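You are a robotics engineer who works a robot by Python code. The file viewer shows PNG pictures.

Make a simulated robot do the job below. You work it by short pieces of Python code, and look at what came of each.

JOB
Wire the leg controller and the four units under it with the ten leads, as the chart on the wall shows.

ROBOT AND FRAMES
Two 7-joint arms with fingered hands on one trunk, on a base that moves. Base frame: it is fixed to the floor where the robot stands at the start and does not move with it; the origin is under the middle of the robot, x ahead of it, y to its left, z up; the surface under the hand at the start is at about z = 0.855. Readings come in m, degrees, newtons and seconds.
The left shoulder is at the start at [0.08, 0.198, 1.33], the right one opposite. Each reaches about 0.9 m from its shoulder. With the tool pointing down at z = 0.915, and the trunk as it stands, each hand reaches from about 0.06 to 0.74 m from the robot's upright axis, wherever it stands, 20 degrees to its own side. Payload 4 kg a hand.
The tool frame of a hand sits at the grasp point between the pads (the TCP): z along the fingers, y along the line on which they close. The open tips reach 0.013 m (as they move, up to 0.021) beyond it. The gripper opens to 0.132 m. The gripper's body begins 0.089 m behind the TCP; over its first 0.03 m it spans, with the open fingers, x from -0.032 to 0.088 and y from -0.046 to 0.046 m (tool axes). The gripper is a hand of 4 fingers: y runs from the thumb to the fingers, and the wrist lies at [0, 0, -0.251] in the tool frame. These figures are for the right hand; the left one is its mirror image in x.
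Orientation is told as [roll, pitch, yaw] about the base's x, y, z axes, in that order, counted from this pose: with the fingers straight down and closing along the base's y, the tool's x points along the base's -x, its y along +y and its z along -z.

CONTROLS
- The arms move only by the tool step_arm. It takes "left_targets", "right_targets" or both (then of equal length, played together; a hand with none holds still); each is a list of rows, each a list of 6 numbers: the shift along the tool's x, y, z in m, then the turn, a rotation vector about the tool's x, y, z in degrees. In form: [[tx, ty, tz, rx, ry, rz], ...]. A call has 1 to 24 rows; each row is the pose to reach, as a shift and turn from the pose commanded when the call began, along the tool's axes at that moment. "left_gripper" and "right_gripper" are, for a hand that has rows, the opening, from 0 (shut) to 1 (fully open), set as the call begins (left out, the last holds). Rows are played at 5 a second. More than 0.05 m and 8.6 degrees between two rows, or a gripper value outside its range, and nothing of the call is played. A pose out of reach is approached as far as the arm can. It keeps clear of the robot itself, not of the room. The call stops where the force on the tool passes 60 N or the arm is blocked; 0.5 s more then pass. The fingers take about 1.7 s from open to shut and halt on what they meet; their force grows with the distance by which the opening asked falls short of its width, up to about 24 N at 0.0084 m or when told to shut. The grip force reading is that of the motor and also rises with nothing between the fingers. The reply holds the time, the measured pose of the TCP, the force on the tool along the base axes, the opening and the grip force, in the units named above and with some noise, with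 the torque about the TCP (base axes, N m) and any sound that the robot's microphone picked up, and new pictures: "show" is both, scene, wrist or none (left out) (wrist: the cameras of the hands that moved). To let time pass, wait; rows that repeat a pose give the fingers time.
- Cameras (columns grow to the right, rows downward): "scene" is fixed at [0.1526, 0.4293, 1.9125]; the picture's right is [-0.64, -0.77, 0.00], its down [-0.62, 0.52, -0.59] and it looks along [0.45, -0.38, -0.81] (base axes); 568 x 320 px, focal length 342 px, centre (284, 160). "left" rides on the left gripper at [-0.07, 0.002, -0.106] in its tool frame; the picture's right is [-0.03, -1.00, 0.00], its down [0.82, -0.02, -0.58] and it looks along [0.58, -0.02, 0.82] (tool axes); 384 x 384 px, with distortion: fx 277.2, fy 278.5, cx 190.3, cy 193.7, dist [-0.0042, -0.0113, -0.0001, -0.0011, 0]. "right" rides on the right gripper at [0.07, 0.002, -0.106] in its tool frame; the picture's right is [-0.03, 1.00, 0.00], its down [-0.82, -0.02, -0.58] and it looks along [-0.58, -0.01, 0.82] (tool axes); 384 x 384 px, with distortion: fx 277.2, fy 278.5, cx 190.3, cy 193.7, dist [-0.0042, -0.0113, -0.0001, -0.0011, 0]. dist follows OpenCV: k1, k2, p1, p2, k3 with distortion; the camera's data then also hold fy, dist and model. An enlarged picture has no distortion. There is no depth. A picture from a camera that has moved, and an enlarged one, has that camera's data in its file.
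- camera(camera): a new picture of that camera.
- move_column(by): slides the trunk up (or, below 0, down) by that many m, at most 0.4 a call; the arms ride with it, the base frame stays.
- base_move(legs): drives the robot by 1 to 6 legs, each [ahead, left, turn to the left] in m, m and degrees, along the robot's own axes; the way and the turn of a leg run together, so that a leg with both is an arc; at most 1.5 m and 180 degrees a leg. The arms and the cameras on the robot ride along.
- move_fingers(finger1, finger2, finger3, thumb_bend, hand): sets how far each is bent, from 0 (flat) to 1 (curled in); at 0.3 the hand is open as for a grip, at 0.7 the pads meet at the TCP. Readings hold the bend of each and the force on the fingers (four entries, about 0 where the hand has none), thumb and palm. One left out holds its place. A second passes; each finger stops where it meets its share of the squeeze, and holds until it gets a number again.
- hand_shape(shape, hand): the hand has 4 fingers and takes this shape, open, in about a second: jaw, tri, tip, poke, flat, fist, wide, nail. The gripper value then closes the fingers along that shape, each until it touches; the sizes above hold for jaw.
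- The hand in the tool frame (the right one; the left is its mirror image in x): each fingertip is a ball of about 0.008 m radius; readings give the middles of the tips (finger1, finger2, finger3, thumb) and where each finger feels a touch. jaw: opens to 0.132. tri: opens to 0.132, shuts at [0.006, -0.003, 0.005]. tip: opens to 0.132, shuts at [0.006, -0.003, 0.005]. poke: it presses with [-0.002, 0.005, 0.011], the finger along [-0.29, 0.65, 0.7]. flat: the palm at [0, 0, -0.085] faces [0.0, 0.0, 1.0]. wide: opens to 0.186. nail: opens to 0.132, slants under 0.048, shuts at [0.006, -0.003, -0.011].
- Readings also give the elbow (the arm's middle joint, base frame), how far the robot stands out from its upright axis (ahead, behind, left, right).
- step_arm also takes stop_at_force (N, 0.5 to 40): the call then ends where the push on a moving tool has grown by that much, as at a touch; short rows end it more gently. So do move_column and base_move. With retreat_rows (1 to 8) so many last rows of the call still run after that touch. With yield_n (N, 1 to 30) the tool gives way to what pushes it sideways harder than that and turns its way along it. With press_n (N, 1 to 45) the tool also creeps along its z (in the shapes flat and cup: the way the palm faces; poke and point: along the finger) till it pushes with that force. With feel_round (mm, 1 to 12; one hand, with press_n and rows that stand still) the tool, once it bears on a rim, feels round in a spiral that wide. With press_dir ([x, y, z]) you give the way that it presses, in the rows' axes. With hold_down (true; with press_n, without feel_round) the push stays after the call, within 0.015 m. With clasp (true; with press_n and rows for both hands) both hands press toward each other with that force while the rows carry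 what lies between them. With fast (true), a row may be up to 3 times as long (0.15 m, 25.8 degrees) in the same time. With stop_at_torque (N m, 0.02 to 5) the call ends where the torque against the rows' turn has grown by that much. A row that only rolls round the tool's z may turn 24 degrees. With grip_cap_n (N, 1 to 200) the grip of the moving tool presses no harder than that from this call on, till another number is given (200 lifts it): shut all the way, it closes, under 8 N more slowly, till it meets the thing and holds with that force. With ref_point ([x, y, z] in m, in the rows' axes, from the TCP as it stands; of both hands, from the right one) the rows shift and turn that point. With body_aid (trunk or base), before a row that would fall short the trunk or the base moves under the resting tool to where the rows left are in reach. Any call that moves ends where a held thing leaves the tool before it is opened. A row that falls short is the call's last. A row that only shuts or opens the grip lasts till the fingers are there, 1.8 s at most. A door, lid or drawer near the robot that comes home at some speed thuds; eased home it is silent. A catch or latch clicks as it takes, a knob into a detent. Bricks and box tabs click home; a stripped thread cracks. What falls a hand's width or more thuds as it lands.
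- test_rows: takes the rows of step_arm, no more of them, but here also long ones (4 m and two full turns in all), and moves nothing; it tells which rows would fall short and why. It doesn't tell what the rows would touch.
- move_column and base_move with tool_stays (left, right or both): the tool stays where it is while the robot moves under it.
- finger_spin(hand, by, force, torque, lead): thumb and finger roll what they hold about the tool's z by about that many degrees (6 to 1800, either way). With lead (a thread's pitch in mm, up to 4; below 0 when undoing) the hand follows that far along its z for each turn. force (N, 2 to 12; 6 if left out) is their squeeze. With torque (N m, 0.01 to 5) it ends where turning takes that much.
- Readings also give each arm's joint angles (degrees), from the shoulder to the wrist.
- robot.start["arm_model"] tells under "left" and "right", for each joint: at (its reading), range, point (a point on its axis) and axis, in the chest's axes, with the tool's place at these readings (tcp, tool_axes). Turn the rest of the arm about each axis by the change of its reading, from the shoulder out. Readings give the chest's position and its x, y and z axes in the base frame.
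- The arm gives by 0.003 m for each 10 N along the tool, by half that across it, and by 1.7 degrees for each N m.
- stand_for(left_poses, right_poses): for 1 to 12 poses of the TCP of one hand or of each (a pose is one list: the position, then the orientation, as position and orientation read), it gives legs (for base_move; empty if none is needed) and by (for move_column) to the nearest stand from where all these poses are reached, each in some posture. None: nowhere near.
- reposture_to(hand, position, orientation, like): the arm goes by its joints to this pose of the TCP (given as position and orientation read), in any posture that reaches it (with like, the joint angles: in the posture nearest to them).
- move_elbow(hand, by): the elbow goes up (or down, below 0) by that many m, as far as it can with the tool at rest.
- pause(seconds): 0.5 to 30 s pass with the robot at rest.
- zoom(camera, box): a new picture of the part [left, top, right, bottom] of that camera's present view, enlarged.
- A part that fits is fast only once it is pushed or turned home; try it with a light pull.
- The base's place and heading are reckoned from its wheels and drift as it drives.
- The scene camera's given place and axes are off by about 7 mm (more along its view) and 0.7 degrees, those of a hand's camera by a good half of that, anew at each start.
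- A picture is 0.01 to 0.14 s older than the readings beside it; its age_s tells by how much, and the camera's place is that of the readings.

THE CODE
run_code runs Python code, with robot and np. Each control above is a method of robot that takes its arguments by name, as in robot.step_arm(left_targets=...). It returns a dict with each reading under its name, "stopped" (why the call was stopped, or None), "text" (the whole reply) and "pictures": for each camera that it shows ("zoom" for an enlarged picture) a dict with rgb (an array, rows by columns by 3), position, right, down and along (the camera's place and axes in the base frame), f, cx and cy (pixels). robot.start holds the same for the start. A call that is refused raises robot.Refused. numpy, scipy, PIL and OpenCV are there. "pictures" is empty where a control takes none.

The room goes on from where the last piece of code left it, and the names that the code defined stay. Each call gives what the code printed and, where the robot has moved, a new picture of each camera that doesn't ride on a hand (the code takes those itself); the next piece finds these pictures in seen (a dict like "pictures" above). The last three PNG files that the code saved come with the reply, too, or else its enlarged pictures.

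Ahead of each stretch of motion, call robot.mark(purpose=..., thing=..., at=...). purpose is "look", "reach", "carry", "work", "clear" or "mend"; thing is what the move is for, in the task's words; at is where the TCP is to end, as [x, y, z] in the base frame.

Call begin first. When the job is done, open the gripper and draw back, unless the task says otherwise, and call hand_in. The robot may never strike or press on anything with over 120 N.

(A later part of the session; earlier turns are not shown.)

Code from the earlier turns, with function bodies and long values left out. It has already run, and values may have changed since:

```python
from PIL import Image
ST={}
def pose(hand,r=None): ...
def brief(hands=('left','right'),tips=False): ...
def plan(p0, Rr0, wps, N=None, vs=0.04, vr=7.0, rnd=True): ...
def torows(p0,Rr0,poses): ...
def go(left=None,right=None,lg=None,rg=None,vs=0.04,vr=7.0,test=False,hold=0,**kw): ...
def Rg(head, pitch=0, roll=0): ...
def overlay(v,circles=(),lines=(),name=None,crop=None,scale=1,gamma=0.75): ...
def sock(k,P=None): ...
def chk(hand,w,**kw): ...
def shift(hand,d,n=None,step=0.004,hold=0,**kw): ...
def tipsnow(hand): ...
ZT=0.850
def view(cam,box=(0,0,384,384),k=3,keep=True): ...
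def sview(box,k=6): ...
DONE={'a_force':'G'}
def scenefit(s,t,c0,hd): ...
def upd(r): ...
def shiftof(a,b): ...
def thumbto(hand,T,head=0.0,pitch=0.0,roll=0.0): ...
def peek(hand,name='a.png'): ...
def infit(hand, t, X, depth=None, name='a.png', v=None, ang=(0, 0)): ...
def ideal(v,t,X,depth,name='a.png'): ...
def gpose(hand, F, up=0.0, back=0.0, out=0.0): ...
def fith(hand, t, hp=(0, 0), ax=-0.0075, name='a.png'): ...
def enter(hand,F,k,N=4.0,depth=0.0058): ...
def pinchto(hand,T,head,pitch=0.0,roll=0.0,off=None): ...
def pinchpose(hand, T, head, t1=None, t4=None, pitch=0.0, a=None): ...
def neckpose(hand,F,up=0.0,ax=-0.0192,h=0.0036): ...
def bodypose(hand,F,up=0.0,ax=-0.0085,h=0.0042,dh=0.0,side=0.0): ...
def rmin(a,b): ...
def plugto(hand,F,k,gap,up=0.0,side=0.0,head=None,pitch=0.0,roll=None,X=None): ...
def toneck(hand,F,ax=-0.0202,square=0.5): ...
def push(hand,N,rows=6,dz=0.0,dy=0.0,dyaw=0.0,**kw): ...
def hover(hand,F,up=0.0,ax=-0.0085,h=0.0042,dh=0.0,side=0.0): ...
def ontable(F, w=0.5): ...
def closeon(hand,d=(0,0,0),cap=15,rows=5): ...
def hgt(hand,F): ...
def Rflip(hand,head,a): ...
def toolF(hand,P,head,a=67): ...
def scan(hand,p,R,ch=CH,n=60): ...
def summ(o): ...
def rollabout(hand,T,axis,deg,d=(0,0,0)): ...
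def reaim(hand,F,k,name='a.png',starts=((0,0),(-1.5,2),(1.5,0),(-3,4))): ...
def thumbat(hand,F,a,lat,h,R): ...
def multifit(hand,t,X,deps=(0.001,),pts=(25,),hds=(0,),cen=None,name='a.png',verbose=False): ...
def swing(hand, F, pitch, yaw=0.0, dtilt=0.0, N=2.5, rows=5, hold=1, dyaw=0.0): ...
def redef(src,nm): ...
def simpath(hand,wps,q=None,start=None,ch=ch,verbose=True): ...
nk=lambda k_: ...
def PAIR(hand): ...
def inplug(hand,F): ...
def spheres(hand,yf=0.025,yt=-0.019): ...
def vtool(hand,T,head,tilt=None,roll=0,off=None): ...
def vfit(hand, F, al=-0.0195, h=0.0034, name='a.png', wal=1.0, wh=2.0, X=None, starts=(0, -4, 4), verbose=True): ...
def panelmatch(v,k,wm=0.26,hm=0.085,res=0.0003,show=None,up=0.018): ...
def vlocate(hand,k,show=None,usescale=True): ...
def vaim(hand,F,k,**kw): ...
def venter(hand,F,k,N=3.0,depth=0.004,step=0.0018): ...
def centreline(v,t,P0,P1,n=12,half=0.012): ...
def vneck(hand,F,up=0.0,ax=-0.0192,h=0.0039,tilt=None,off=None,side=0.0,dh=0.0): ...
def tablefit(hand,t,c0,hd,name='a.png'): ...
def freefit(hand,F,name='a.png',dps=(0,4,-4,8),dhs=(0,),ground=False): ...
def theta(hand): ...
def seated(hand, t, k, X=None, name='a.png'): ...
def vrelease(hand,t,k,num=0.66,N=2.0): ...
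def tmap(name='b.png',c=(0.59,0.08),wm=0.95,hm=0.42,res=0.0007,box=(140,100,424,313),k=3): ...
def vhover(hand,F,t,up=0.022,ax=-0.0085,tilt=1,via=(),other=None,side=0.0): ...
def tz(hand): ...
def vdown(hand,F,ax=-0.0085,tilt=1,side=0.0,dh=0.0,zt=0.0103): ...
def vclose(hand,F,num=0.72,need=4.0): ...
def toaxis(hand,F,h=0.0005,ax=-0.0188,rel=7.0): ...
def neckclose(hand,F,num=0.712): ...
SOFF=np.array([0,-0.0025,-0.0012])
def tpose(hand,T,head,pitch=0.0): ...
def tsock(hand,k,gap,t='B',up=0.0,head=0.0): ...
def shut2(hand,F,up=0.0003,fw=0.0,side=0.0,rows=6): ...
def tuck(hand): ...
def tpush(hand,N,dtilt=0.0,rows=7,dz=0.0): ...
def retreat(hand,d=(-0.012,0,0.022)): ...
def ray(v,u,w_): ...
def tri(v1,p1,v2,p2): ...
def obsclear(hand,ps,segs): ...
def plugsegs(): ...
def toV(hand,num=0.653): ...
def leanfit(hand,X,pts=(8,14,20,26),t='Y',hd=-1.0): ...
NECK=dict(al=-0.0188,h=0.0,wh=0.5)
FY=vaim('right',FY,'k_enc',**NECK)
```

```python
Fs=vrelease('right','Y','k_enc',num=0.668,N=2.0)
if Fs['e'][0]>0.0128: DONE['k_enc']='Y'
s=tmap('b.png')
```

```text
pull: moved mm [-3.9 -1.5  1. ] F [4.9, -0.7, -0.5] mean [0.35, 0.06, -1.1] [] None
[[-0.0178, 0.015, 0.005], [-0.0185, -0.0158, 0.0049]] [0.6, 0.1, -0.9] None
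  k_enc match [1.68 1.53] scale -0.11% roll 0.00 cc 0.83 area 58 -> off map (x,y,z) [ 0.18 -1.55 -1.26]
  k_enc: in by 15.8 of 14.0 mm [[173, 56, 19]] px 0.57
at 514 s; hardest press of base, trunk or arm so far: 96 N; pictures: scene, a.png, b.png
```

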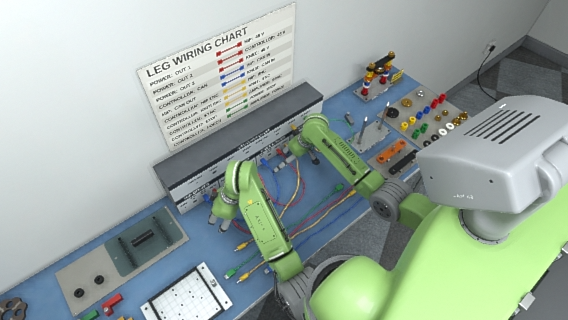

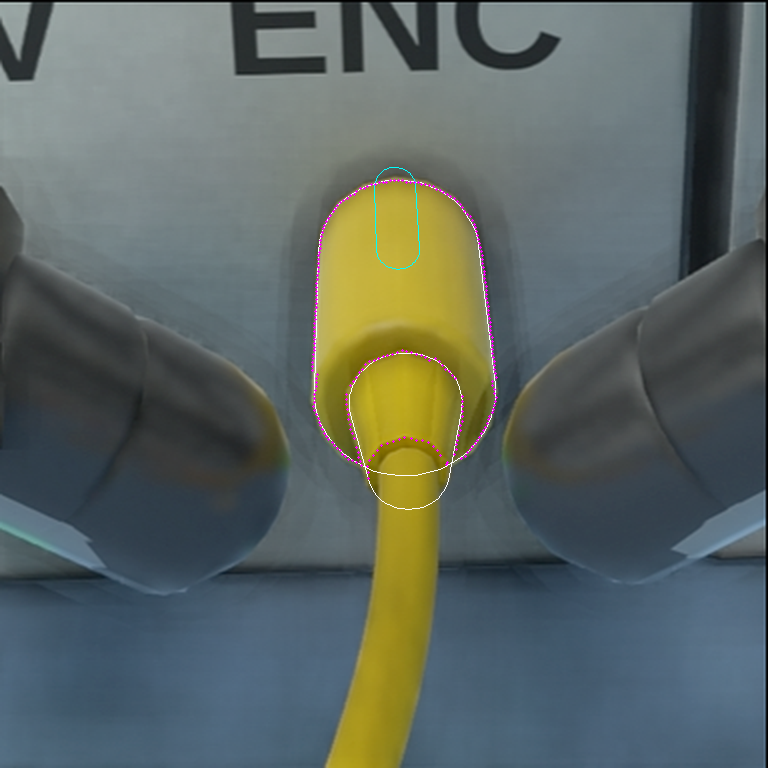

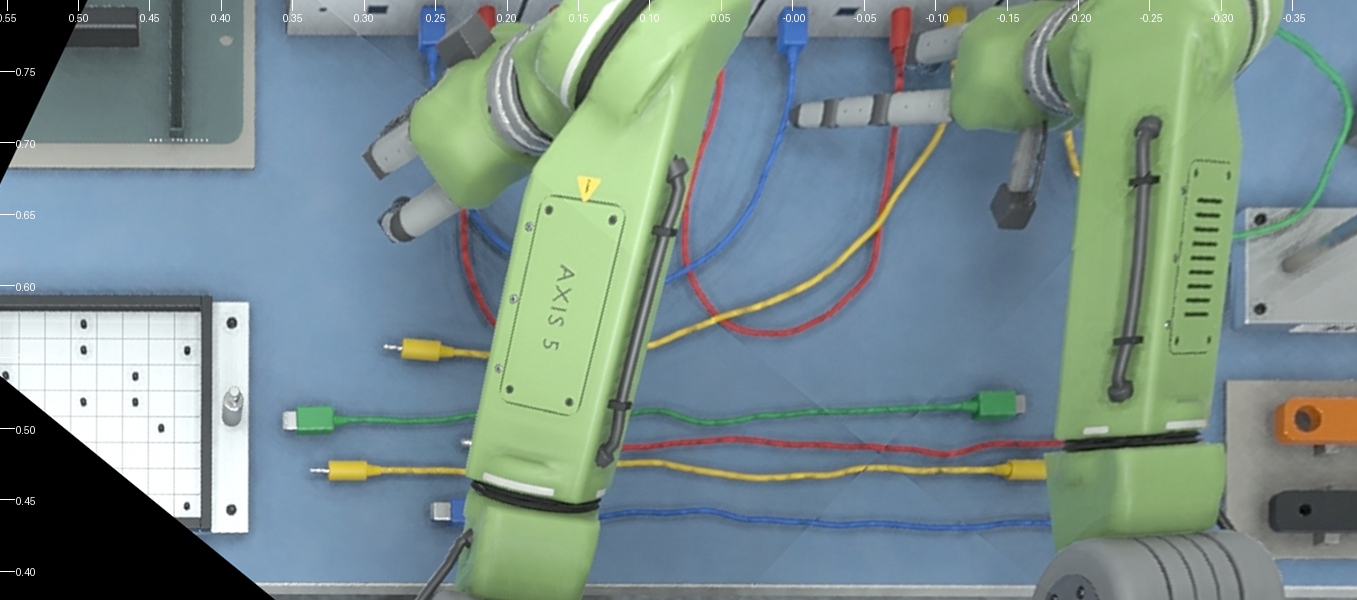

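```python
print(DONE)
for tl in (0,7,14):
    wl=[vtool('left',[0.553,0.252,0.885],88,1),vtool('left',[0.64,0.245,0.875],72,-7),vtool('left',[0.66,0.15,0.95],40,tl),vtool('left',sock('c_kneeenc')+SOFF+[-0.06,0,0],0,tl),vtool('left',sock('c_kneeenc')+SOFF+[-0.032,0,0],0,tl)]
    print(tl); simpath('left',list(zip('hov prop mid pre sock'.split(),wl)))
r=robot.test_rows(left_targets=torows(*pose('left'),plan(*pose('left'),wl,N=22))); print(r['text'])
vL1=view('left',(0,0,384,384),k=3,keep=False); overlay(vL1,name='a.png')
```

```text
{'a_force': 'G', 'c_force': 'G', 'c_sync': 'Y', 'a_sync': 'Y', 'h_48': 'R', 'p_1': 'R', 'k_48': 'R', 'p_3': 'R', 'h_canout': 'B', 'k_canin': 'B', 'k_enc': 'Y'}
0
  hov        [   5.  -34.   92.   44.   45. -128.   39.] err 0.0 maxstep 10 elbow [0.25 0.2  1.11]
  prop       [   7.   -3.   74.   28.   52. -128.   21.] err 0.0 maxstep 6 elbow [0.34 0.22 1.12]
  mid        [  -7.   -0.   80.   29.   53. -139.   11.] err 0.0 maxstep 2 elbow [0.35 0.18 1.14]
  pre        [ -21.   28.   53.   25.   51. -136.  -18.] err 0.0 maxstep 4 elbow [0.41 0.11 1.17]
  sock       [ -20.   38.   43.   23.   48. -131.  -23.] err 0.0 maxstep 5 elbow [0.44 0.1  1.19]
7
  hov        [   5.  -34.   92.   44.   45. -128.   39.] err 0.0 maxstep 10 elbow [0.25 0.2  1.11]
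  prop       [   7.   -3.   74.   28.   52. -128.   21.] err 0.0 maxstep 6 elbow [0.34 0.22 1.12]
  mid        [ -10.   -6.   80.   37.   45. -135.    9.] err 0.0 maxstep 3 elbow [0.33 0.17 1.13]
  pre        [ -22.   19.   60.   32.   45. -130.  -22.] err 0.0 maxstep 4 elbow [0.39 0.11 1.15]
  sock       [ -21.   28.   52.   28.   42. -126.  -25.] err 0.0 maxstep 4 elbow [0.41 0.11 1.16]
14
  hov        [   5.  -34.   92.   44.   45. -128.   39.] err 0.0 maxstep 10 elbow [0.25 0.2  1.11]
  prop       [   7.   -3.   74.   28.   52. -128.   21.] err 0.0 maxstep 6 elbow [0.34 0.22 1.12]
  mid        [ -13.  -11.   79.   45.   36. -130.    7.] err 0.0 maxstep 3 elbow [0.31 0.17 1.11]
  pre        [ -23.   10.   64.   39.   38. -124.  -25.] err 0.0 maxstep 4 elbow [0.36 0.12 1.13]
  sock       [ -22.   18.   57.   35.   36. -120.  -28.] err 0.0 maxstep 4 elbow [0.39 0.11 1.14]
every row is in reach
left fingertips at the last pose, as now bent (base frame): [[0.706, -0.018, 0.96], [0.729, 0.022, 1.017], [0.736, -0.009, 0.99], [0.705, 0.027, 0.961]]
at 514 s; hardest press of base, trunk or arm so far: 96 N; pictures: scene, a.png
```

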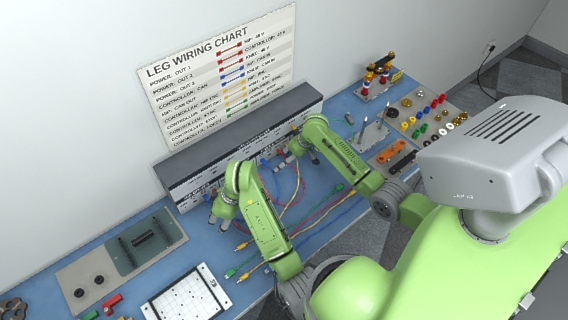

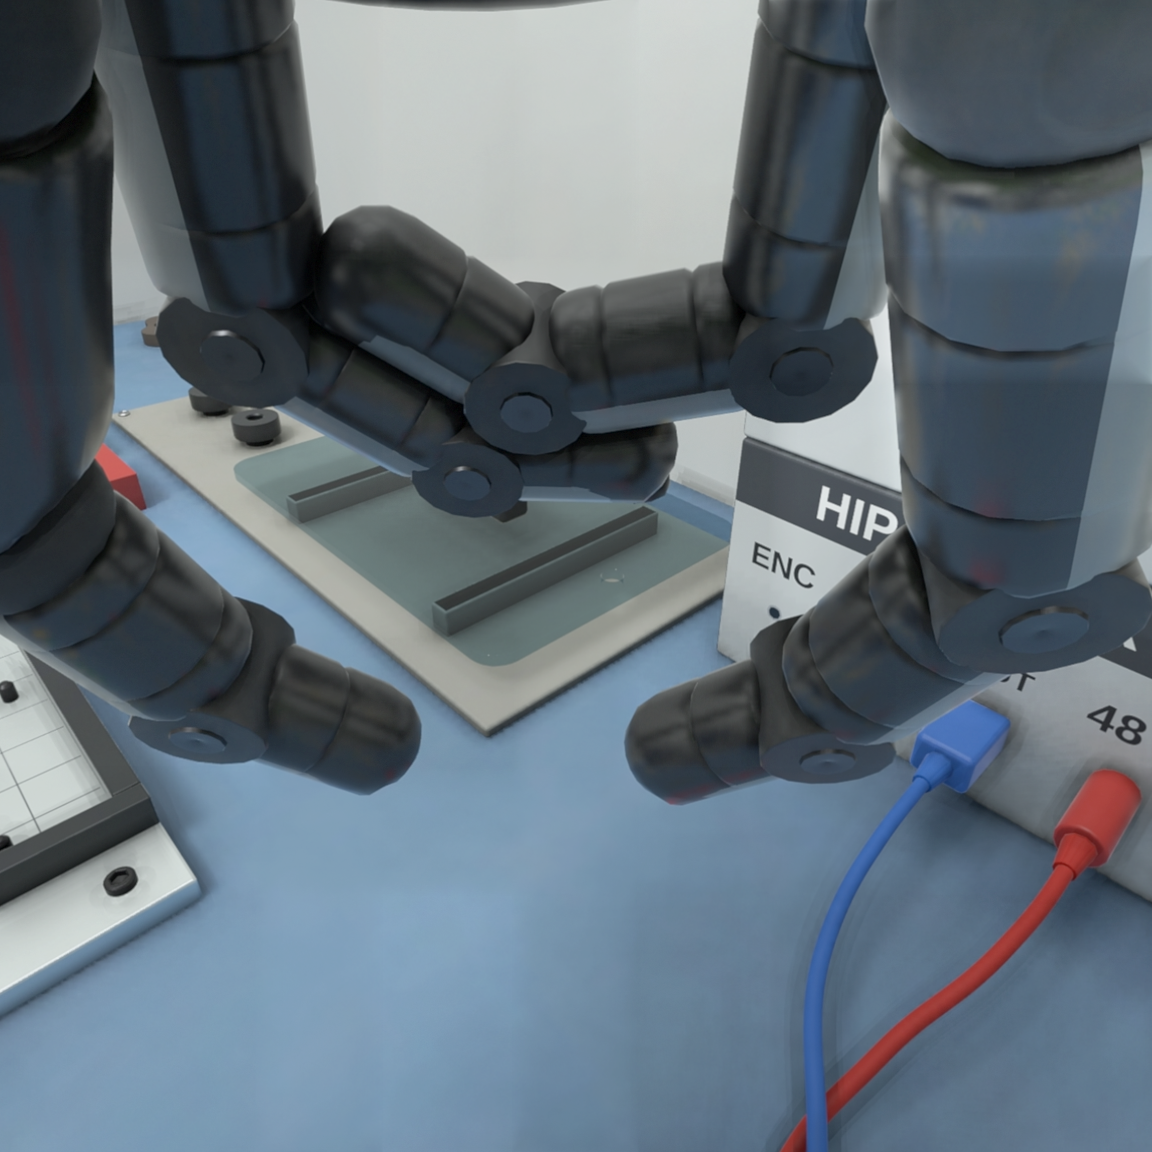

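```python
s=sview((140,100,424,313),k=6); FY=scenefit(s,'Y',(0.553,0.261),85)
robot.mark(purpose='reach',thing='yellow lead, left plug',at=vtool('left',[0.553,0.25,0.86],85,1)[0].tolist())
toV('left')
wr=[retreat('right',(-0.012,0,0.010)),retreat('right',(-0.045,0,0.04)),vtool('right',[0.62,-0.16,0.945],-35,18),vtool('right',[0.555,-0.245,0.945],-75,10)]
chk('right',wr); go(right=wr,test=True)
FY=vhover('left',FY,'Y',up=0.02,tilt=1,other=wr); brief(('right',))
vL2=view('left',(0,0,384,384),k=3,keep=False); overlay(vL2,name='b.png')
```

```text
Y c [0.5539 0.2615 0.8565] head/pitch/roll [85.3  0.   0. ] {} med px 0.23 [167]
[0.06, 0.11, 0.07, 0.0] [[-0.0176, 0.0977, -0.0097], [0.0184, 0.0942, -0.0068], [0.0178, -0.0962, -0.0089], [-0.0189, -0.0978, -0.0121]]
[0.04, 0.43, 0.43, 0.0] [[-0.0183, 0.1004, -0.0104], [0.0177, 0.0522, 0.008], [0.0176, -0.0513, 0.0097], [-0.0198, -0.101, -0.0137]]
right clearance mm {'table': (27.2, 'f2_0')}
13 rows: every row is in reach
right fingertips at the last pose, as now bent (base frame): [[0.645, -0.182, 0.956], [0.571, -0.242, 0.945], [0.542, -0.25, 0.945], [0.448, -0.234, 0.957]]
left clearance mm {'table': (17.7, 'f3_0')}
t 519.2 stopped: None
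  left [0.55   0.2328 0.8853] [-0.2, 0.9, -94.8] F [0.2, 0.2, 0.3] open 0.1868 grip 0.1 ff [0.1, 0.0, 0.0, 0.0, 0.1, 0.0] q [  -6.  -31.   86.   53.   52. -138.   54.]
    tips [[-0.0183, 0.1004, -0.0104], [0.0169, 0.0164, 0.0066], [0.0175, -0.0157, 0.0056], [-0.0198, -0.101, -0.0137]] [0.04, 0.65, 0.65, 0.0]
   ["left joints allow a turn about the tool's z of: [240.0, -120.0]", "right joints allow a turn about the tool's z of: [140.0, -210.0]", 'hardest press of base, trunk or arm so far: 96 N', 'stops so far: 1']
Y [0.553  0.26   0.8554] head 85.4 [[174, 58, 19]] px 0.30 tips [[-10.4, -15.7, 23.5], [-9.7, 16.4, 24.6]]
t 519.2 stopped: None
  right [ 0.551  -0.2278  0.9475] [-0.1, -10.0, -74.9] F [0.7, 0.1, 0.3] open 0.189 grip 0.0 ff [0.0, 0.0, 0.0, 0.0, 0.0, 0.1] q [   9.  -34.   96.   52.   45. -141.   27.]
   ["left joints allow a turn about the tool's z of: [240.0, -120.0]", "right joints allow a turn about the tool's z of: [140.0, -210.0]", 'hardest press of base, trunk or arm so far: 96 N', 'stops so far: 1']
at 519 s; hardest press of base, trunk or arm so far: 96 N; pictures: scene, a.png, b.png
```

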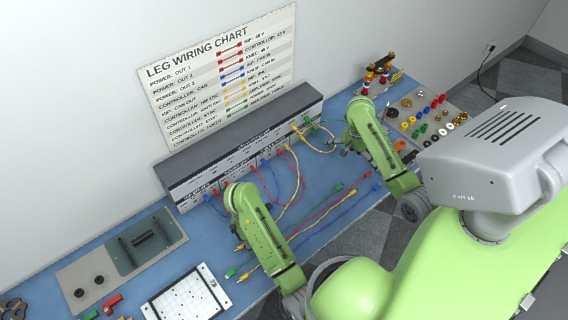

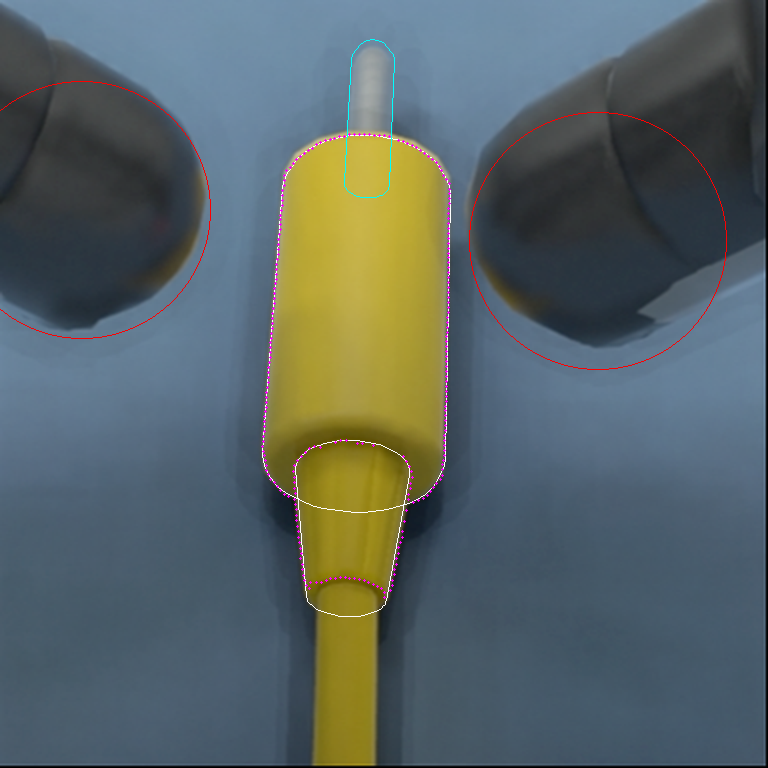

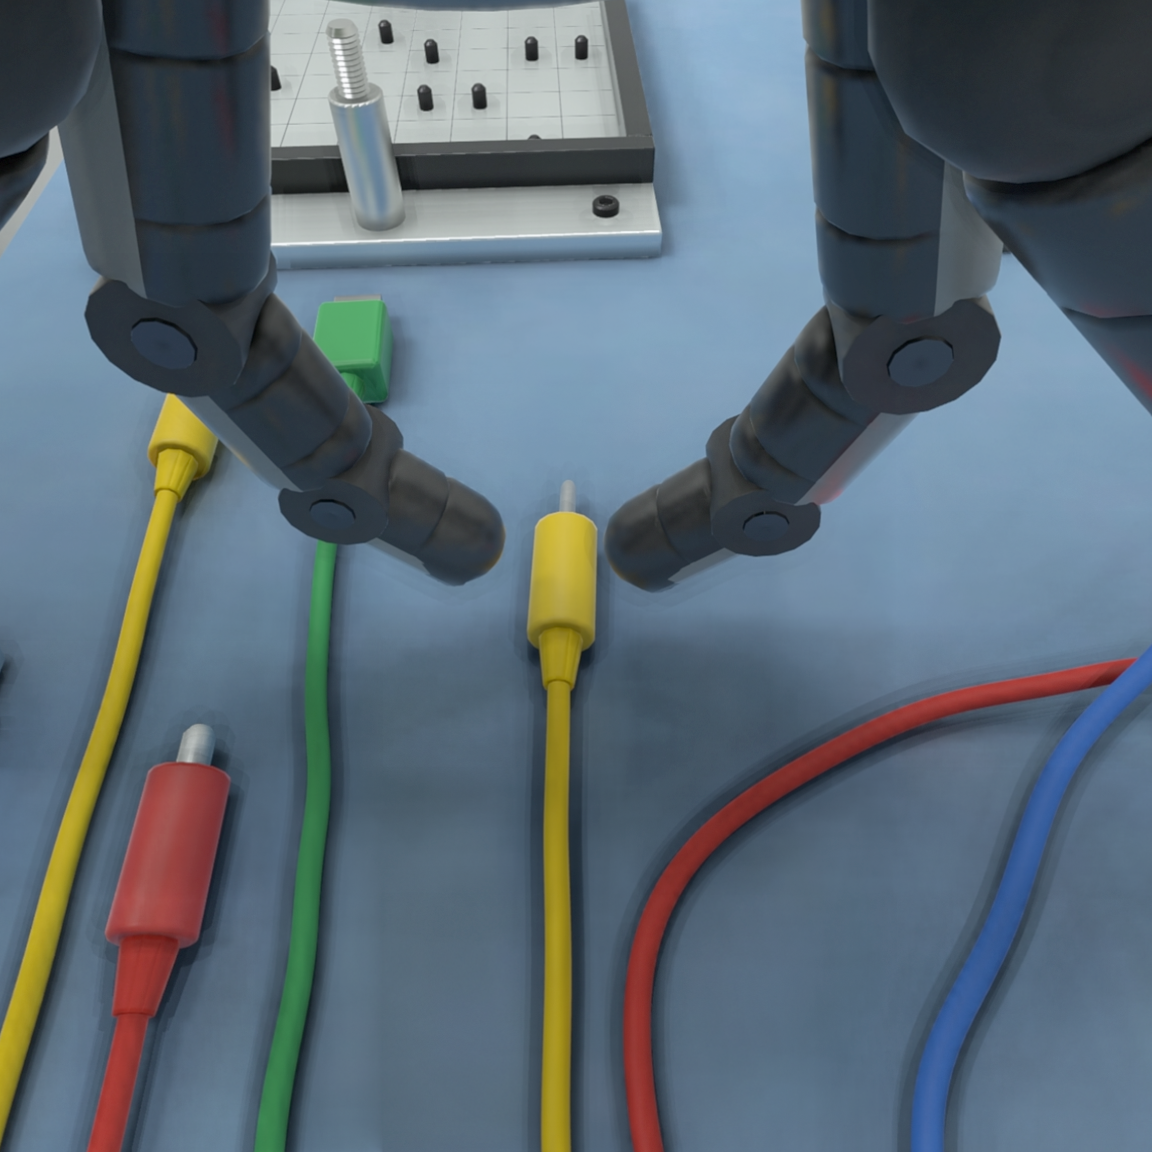

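```python
o,d=ray(vL1,1152-817,1152-1120); o2,d2=ray(vL2,1152-1135,1152-670); t=np.linalg.lstsq(np.c_[d,-d2],o2-o,rcond=None)[0]; print(o+d*t[0],o2+d2*t[1])
sv=sview((195,165,289,218),k=6); Image.fromarray(sv['rgb']).resize((1136,640),Image.LANCZOS).save('b.png')
s=tmap('c.png',c=(0.62,0.12),wm=0.56,hm=0.36,res=0.00045,k=6)
```

```text
[0.6589 0.2322 0.8573] [0.6557 0.2345 0.856 ]
at 519 s; hardest press of base, trunk or arm so far: 96 N; pictures: b.png, c.png
```

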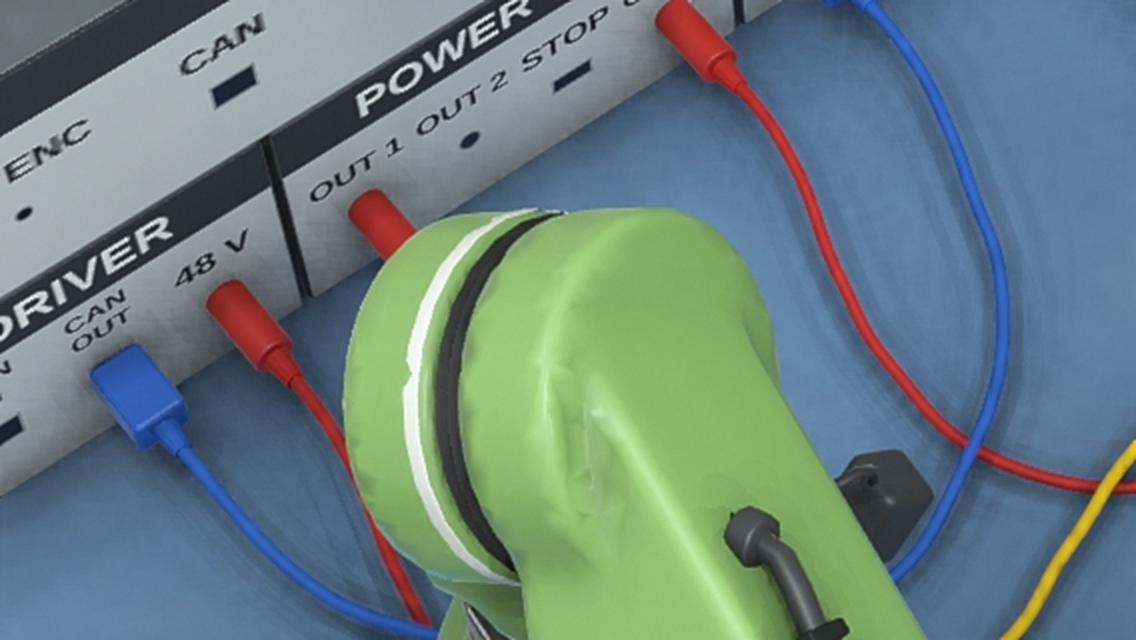

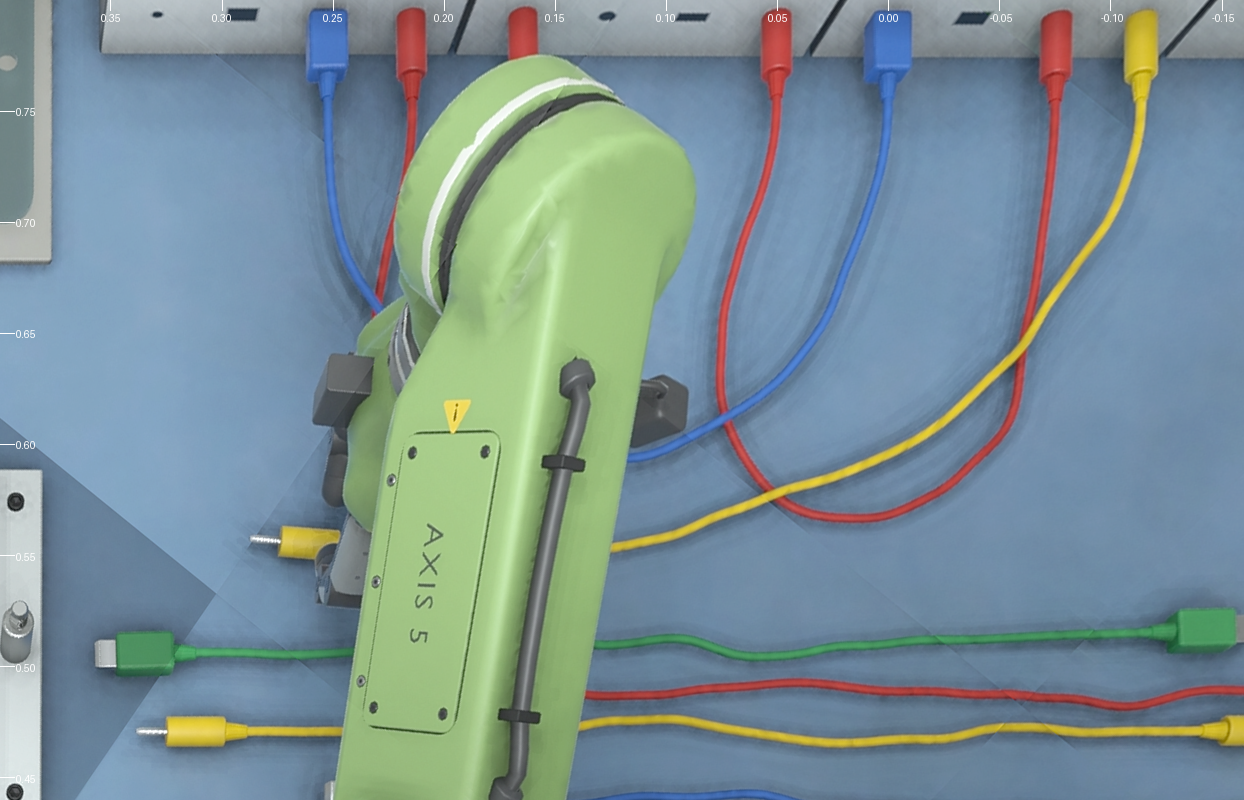

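```python
def onplane(v,pts,z=ZT+0.002,rot=True):
    out=[]
    for u,w_ in pts:
        if rot: u,w_=v['rgb'].shape[1]-u,v['rgb'].shape[0]-w_
        o,d=ray(v,u,w_); out.append(o+d*(z-o[2])/d[2])
    return np.array(out)
RS=onplane(vL2,[(640,1000),(662,900),(705,840),(800,770),(900,720),(1000,694),(1100,672)]); print(RS.round(4))
print(onplane(vL2,[(930,1120),(960,1020),(1020,880),(1060,770),(1110,700)],z=ZT+0.004).round(4))
FY=vdown('left',FY,tilt=1,zt=0.0103); print(ST['left_finger forces'],((tipsnow('left')[:,2]-ZT)*1000).round(1))
```

```text
[[0.5613 0.1862 0.852 ]
 [0.566  0.2001 0.852 ]
 [0.5741 0.2092 0.852 ]
 [0.5922 0.2204 0.852 ]
 [0.6121 0.2289 0.852 ]
 [0.6319 0.233  0.852 ]
 [0.6521 0.2366 0.852 ]]
[[0.5987 0.1693 0.854 ]
 [0.6066 0.1809 0.854 ]
 [0.6223 0.1997 0.854 ]
 [0.6358 0.2173 0.854 ]
 [0.65   0.2298 0.854 ]]
  tips over table [ 9.6 10.5] F [-0.3, -0.1, -0.1] touch None
  tips over table [ 9.1 10. ] F [0.3, 0.3, 0.5] touch None
  tips over table [10.1  8.5] F [-0.4, 0.5, -0.2] touch None
Y [0.5522 0.2605 0.8551] head 85.5 [[175, 50, 17]] px 0.32 tips [[-6.6, -16.8, 5.0], [-7.0, 15.6, 3.3]]
[0.0, 0.0, 0.3, 0.1, 0.0, 0.1] [24.5 10.1  8.5 26.4]
at 522 s; hardest press of base, trunk or arm so far: 96 N; pictures: scene, a.png
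```

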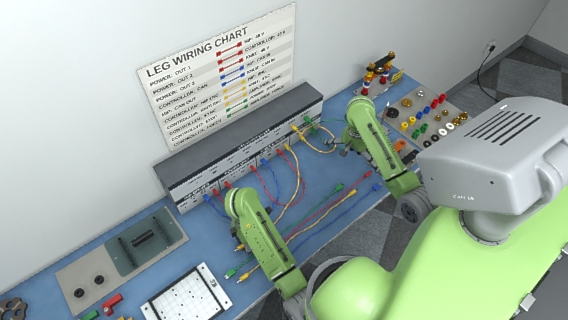

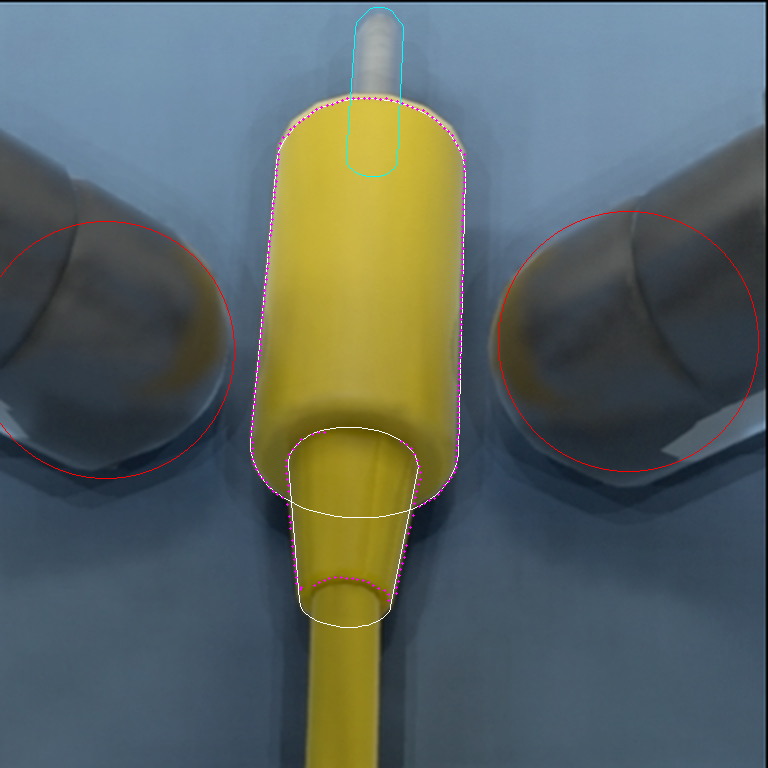

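```python
FY=vclose('left',FY,num=0.716)
```

```text
contact angles (down, ahead) [(22, -5), (44, -22)] dist 24.1 ff [5.2, 7.0] [[0.0179, 0.0121, 0.0064], [0.0182, -0.012, 0.0064]] F [-0.3, -0.4, 4.2]
Y c [0.553  0.26   0.8561] hpr [85.8 -0.1  0. ] {} {} med px 0.43 [[138, 52, 17]]
  pinch in plug mm [-42.3   0.1   4.7] plug-in-hand hpr [ 0.6 48.6 -0.1] tips [[-6.5, -12.2, 4.3], [-6.0, 11.9, 4.2]]
h 4.25 along -6.2 dist 24.1
at 523 s; hardest press of base, trunk or arm so far: 96 N; pictures: scene, a.png
```

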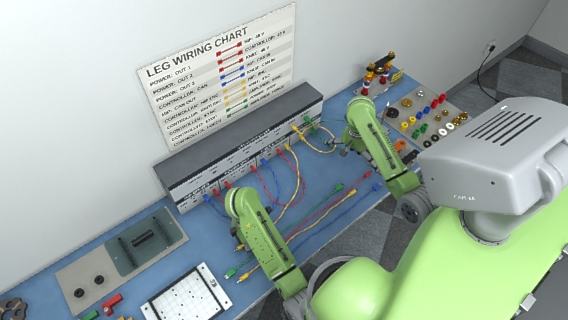

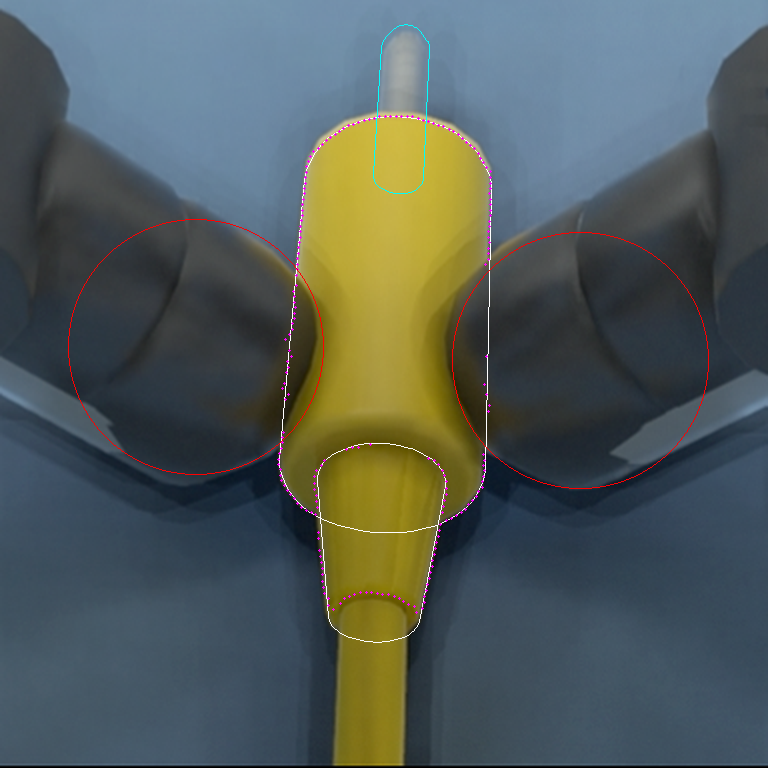

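```python
off=np.array(ST['left_fingertips'])[[1,2]].mean(0); T0=tipsnow('left')[[1,2]].mean(0)
hd=95; S_=np.array([0.597,0.2226,0]); Tp=S_+Rg(hd)@[-0.0027,0,0]+[0,0,ZT+0.0150]
w=[vtool('left',T0+[0.003,-0.002,0.014],87,1,off=off),vtool('left',[0.578,0.236,0.885],91,0,off=off),vtool('left',Tp+[-0.001,0,0.010],hd,-2,off=off),vtool('left',Tp+[0,0,0.003],hd,-3,off=off)]
chk('left',w); robot.mark(purpose='carry',thing='yellow plug onto the red strand, for a new grip at the neck',at=w[-1][0].tolist())
go(left=w,vs=0.010,vr=4,hold=1); print(theta('left'),ST['left_contact_force'],tz('left'),ST['left_finger forces'])
FY=vfit('left',FY,al=-0.0065,h=0.0047,wh=1.0,wal=0.5); print(FY['c'])
v=view('left',(64,0,320,256),k=3,keep=False); overlay(v,name='b.png')
```

```text
left clearance mm {'table': (7.0, 'f3_0')}
contact angles (down, ahead) [(19, 2), (1, -2)] dist 24.1 ff [4.4, 4.4] [-0.1, 0.3, 0.1] [15.8 13.5] [0.1, 4.4, 4.4, 0.1, 0.0, 0.1]
  held Y hpr [94.9 -4.7  0. ] [[132, 42, 16]] px 0.40 pinch in plug [-6.1 -0.3  3.7] dist 24.1 ff [4.4, 4.4]
[0.5959 0.2243 0.8604]
at 525 s; hardest press of base, trunk or arm so far: 96 N; pictures: scene, a.png, b.png
```

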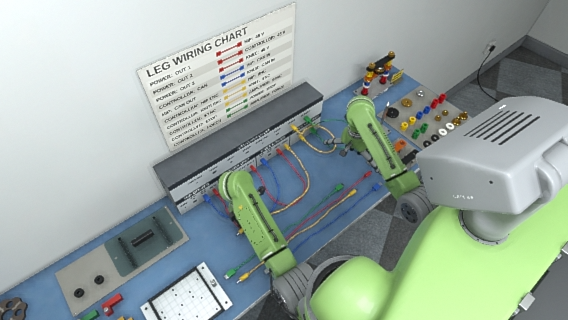

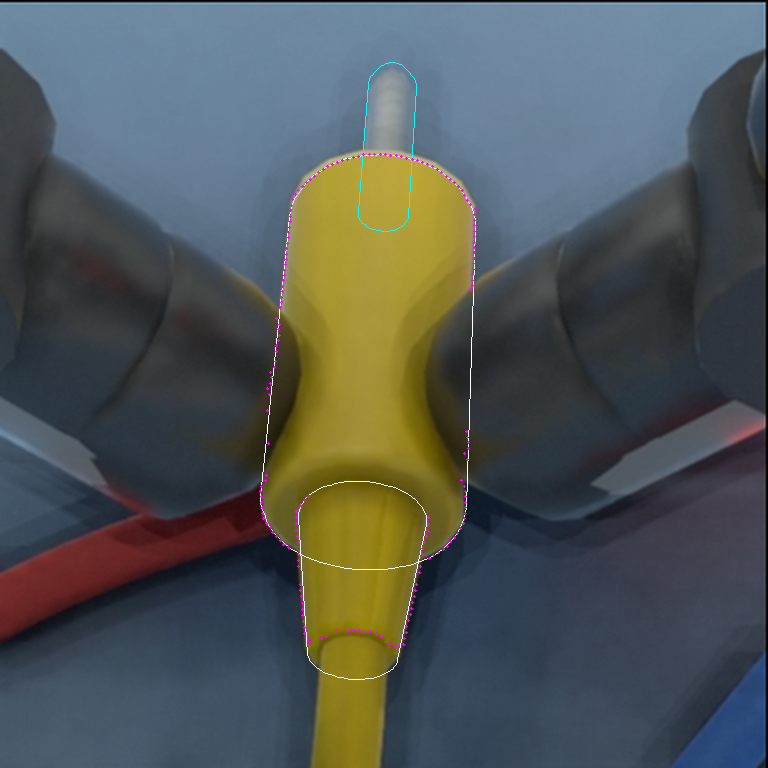

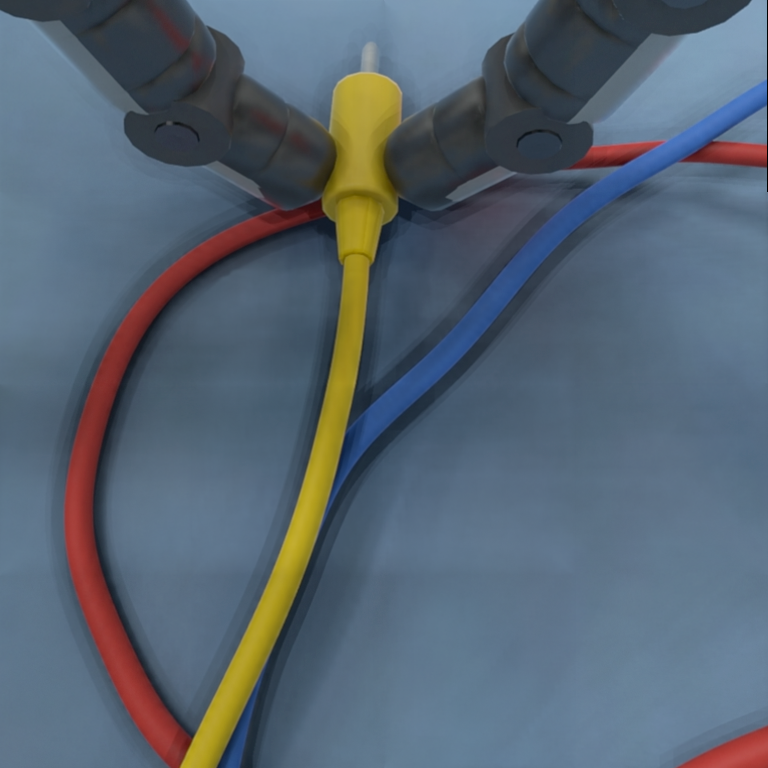

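```python
robot.mark(purpose='reach',thing='yellow plug, by the neck',at=(pose('left')[0]+[0.001,-0.013,-0.004]).tolist())
upd(robot.move_fingers(finger2=0.66,finger3=0.66,hand='left')); print(ST['left_fingertips'][1:3],ST['left_contact_force'],ST.get('left_touch'))
FY=freefit('left',FY,dps=(0,4,8,-4))
```

```text
[[0.0188, 0.0138, 0.0066], [0.0184, -0.0157, 0.0048]] [-0.2, -0.1, 0.3] None
Y [0.5981 0.2225 0.8612] hp [68.8 -2.6] [[137, 45, 19]] px 0.19 tips [[2.4, -12.0, 4.4], [-10.9, 14.4, 5.6]] front edge 4.2 neck 12.1 mm over table
at 526 s; hardest press of base, trunk or arm so far: 96 N; pictures: scene, a.png
```

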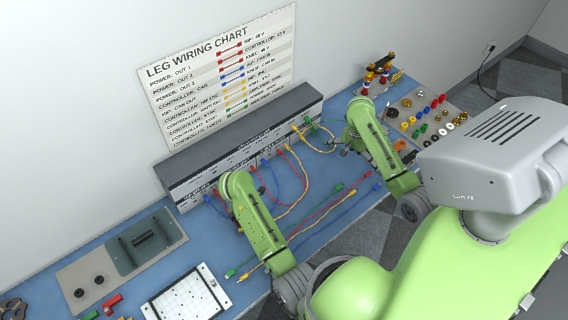

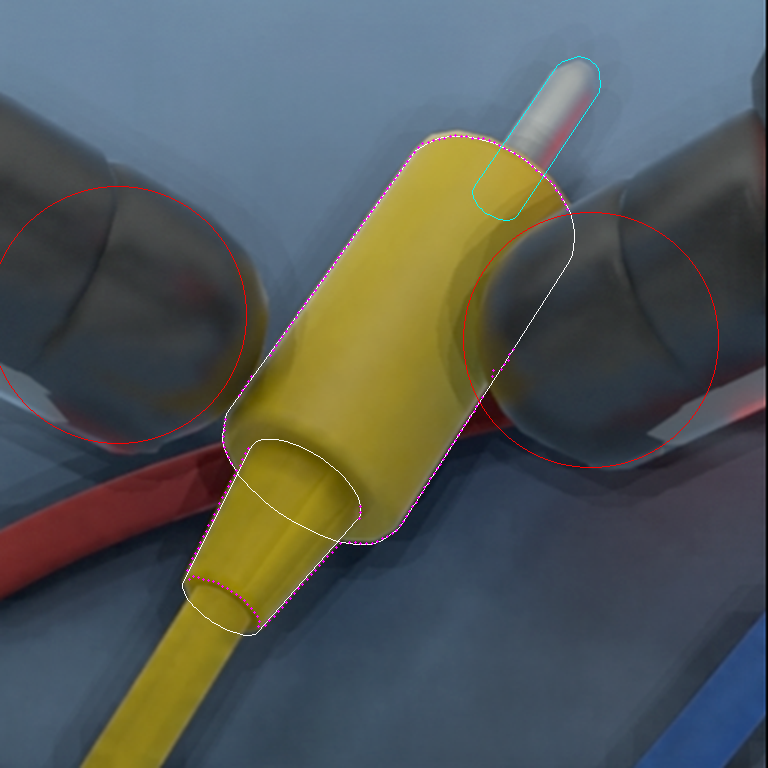

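```python
v=view('left',(0,0,384,384),k=3,keep=False); overlay(v,name='b.png'); vL3=v; print(tipsnow('left').round(4))
```

```text
[[0.7001 0.1925 0.8853]
 [0.6102 0.2206 0.8655]
 [0.5809 0.2178 0.8673]
 [0.4991 0.1734 0.888 ]]
at 526 s; hardest press of base, trunk or arm so far: 96 N; pictures: b.png
```

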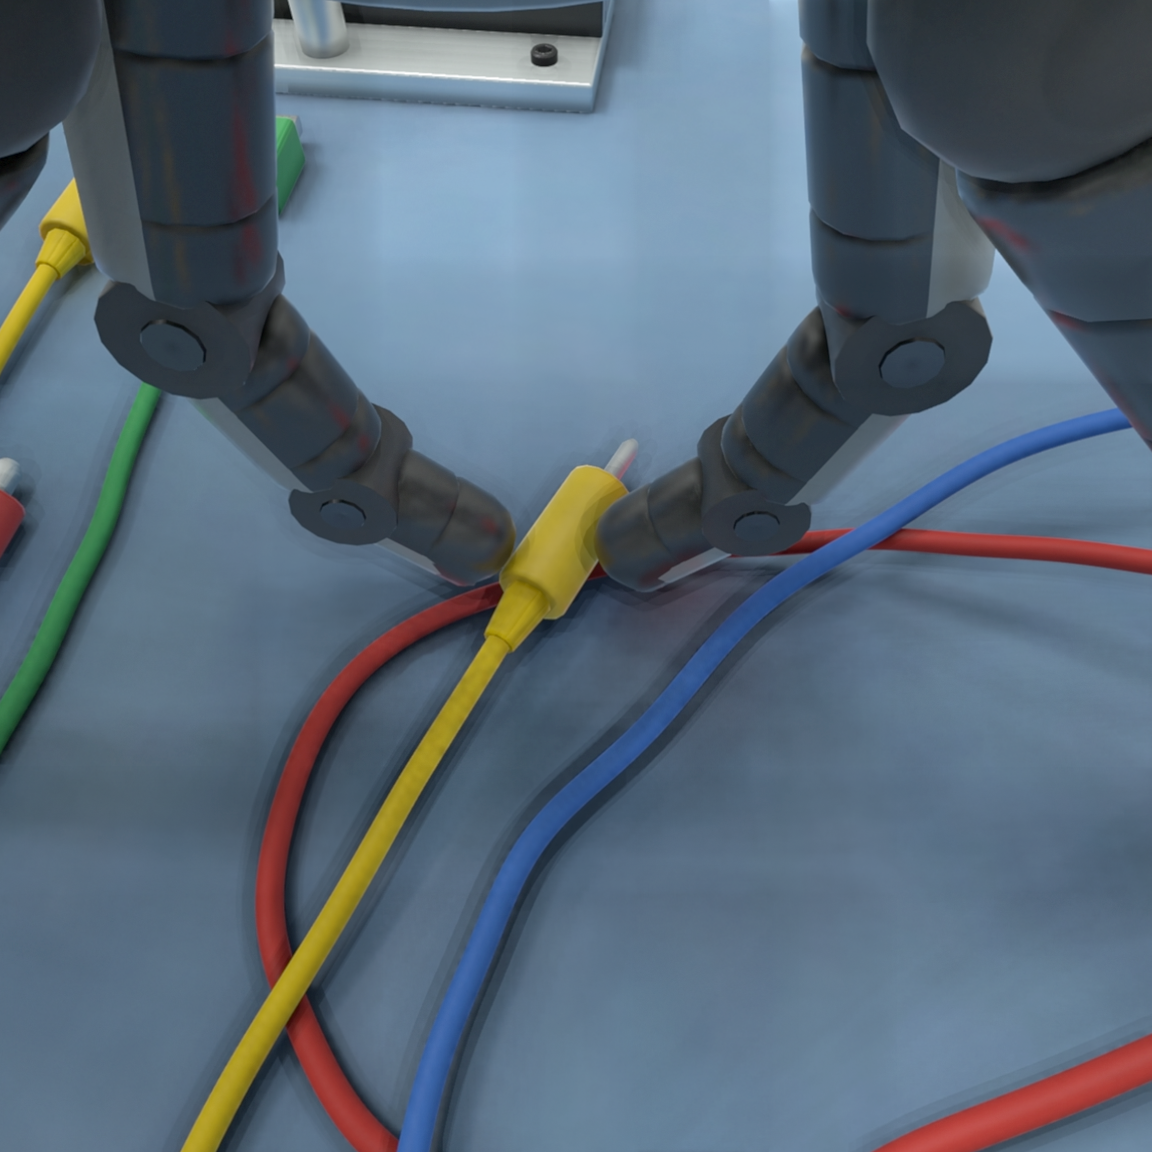

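```python
off=np.array(ST['left_fingertips'])[[1,2]].mean(0); hd=FY['ang'][0]
def at(ax,h,dh=0,tilt=0,roll=0,side=0.0): return vtool('left',FY['c']+Rg(hd,FY['ang'][1])@[ax,side,0]+[0,0,h],hd+dh,tilt,roll=roll,off=off)
w=[at(-0.007,0.0055,dh=8,tilt=0,side=0.0008),at(-0.014,0.004,dh=1,tilt=3,roll=1,side=0.0004),at(-0.0188,0.0012,dh=0,tilt=4,roll=2)]; chk('left',w)
go(left=w,vs=0.005,vr=6,hold=1); print(ST['left_contact_force'],ST.get('left_touch'),((tipsnow('left')[:,2]-ZT)*1000).round(1),ST['left_finger forces'])
FY=freefit('left',FY,dps=(0,3,-3))
```

```text
left clearance mm {'table': (3.8, 'f2_0')}
[0.2, -0.3, 0.1] None [23.7 13.1 14.3 33.6] [0.0, 0.0, 0.0, 0.1, 0.0, 0.0]
Y [0.598  0.2231 0.8594] hp [68.4 -1.2] [[170, 66, 20]] px 0.32 tips [[-19.6, -15.7, 3.3], [-20.5, 12.8, 4.5]] front edge 2.7 neck 9.8 mm over table
at 527 s; hardest press of base, trunk or arm so far: 96 N; pictures: scene, a.png
```

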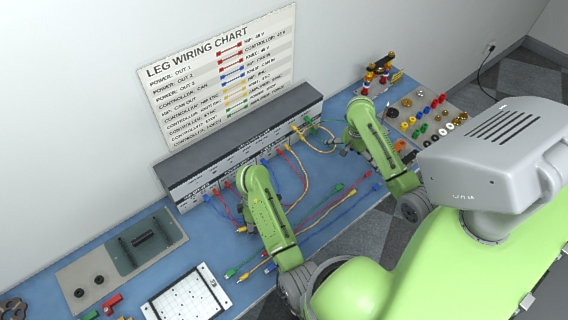

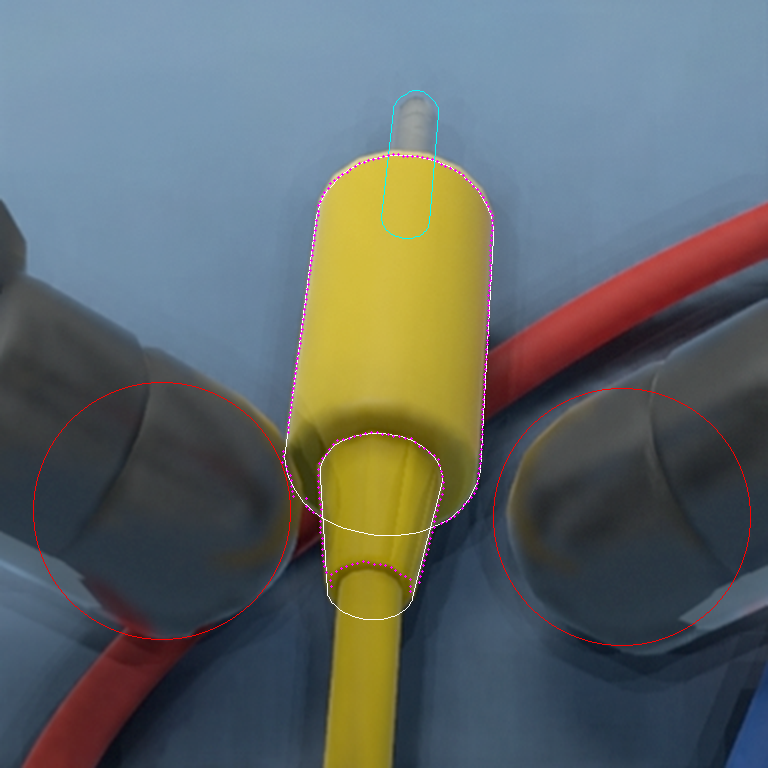

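```python
v=FY['v']; P_=onplane(v,[(30,385),(75,318),(155,262),(255,192),(320,150),(380,118)],z=ZT+0.0007); print(((P_-FY['c'])@FY['G']*1000).round(1))
upd(robot.move_fingers(finger2=0.682,finger3=0.682,hand='left')); print(ST['left_fingertips'][1:3],ST['left_finger forces'],inplug('left',FY))
```

```text
[[-30.4  20.   -9.3]
 [-19.3  15.7  -9.1]
 [ -9.2   5.8  -8.8]
 [  4.7  -7.8  -8.6]
 [ 13.7 -17.3  -8.4]
 [ 21.  -26.7  -8.2]]
[[0.018, 0.0106, 0.0053], [0.0185, -0.0116, 0.0044]] [0.0, 0.0, 0.1, 0.0, 0.0, 0.0] [[-19.9 -12.6   3.5]
 [-19.7   9.6   5.3]]
at 528 s; hardest press of base, trunk or arm so far: 96 N; pictures: scene
```

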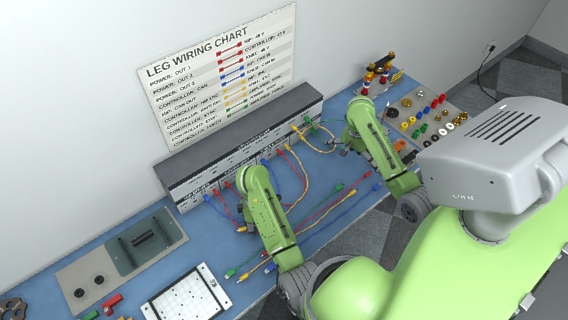

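```python
shift('left',FY['G']@[0.0004,0.0014,0]+[0,0,-0.0033],n=2,hold=1,stop_at_force=3.0); print(ST['stopped'],ST['left_contact_force'],ST.get('left_touch'),((tipsnow('left')[:,2]-ZT)*1000).round(1),ST['left_finger forces'])
FY=freefit('left',FY,dps=(0,3,-3))
```

```text
None [-0.4, 0.2, 0.3] None [21.7 11.2 12.9 31.6] [0.1, 0.1, 0.0, 0.0, 0.0, 0.0]
Y [0.5986 0.2244 0.8601] hp [68.5 -0.8] [[155, 62, 16]] px 0.27 tips [[-20.0, -10.5, 0.8], [-19.7, 11.7, 2.6]] front edge 3.4 neck 10.3 mm over table
at 529 s; hardest press of base, trunk or arm so far: 96 N; pictures: scene, a.png
```

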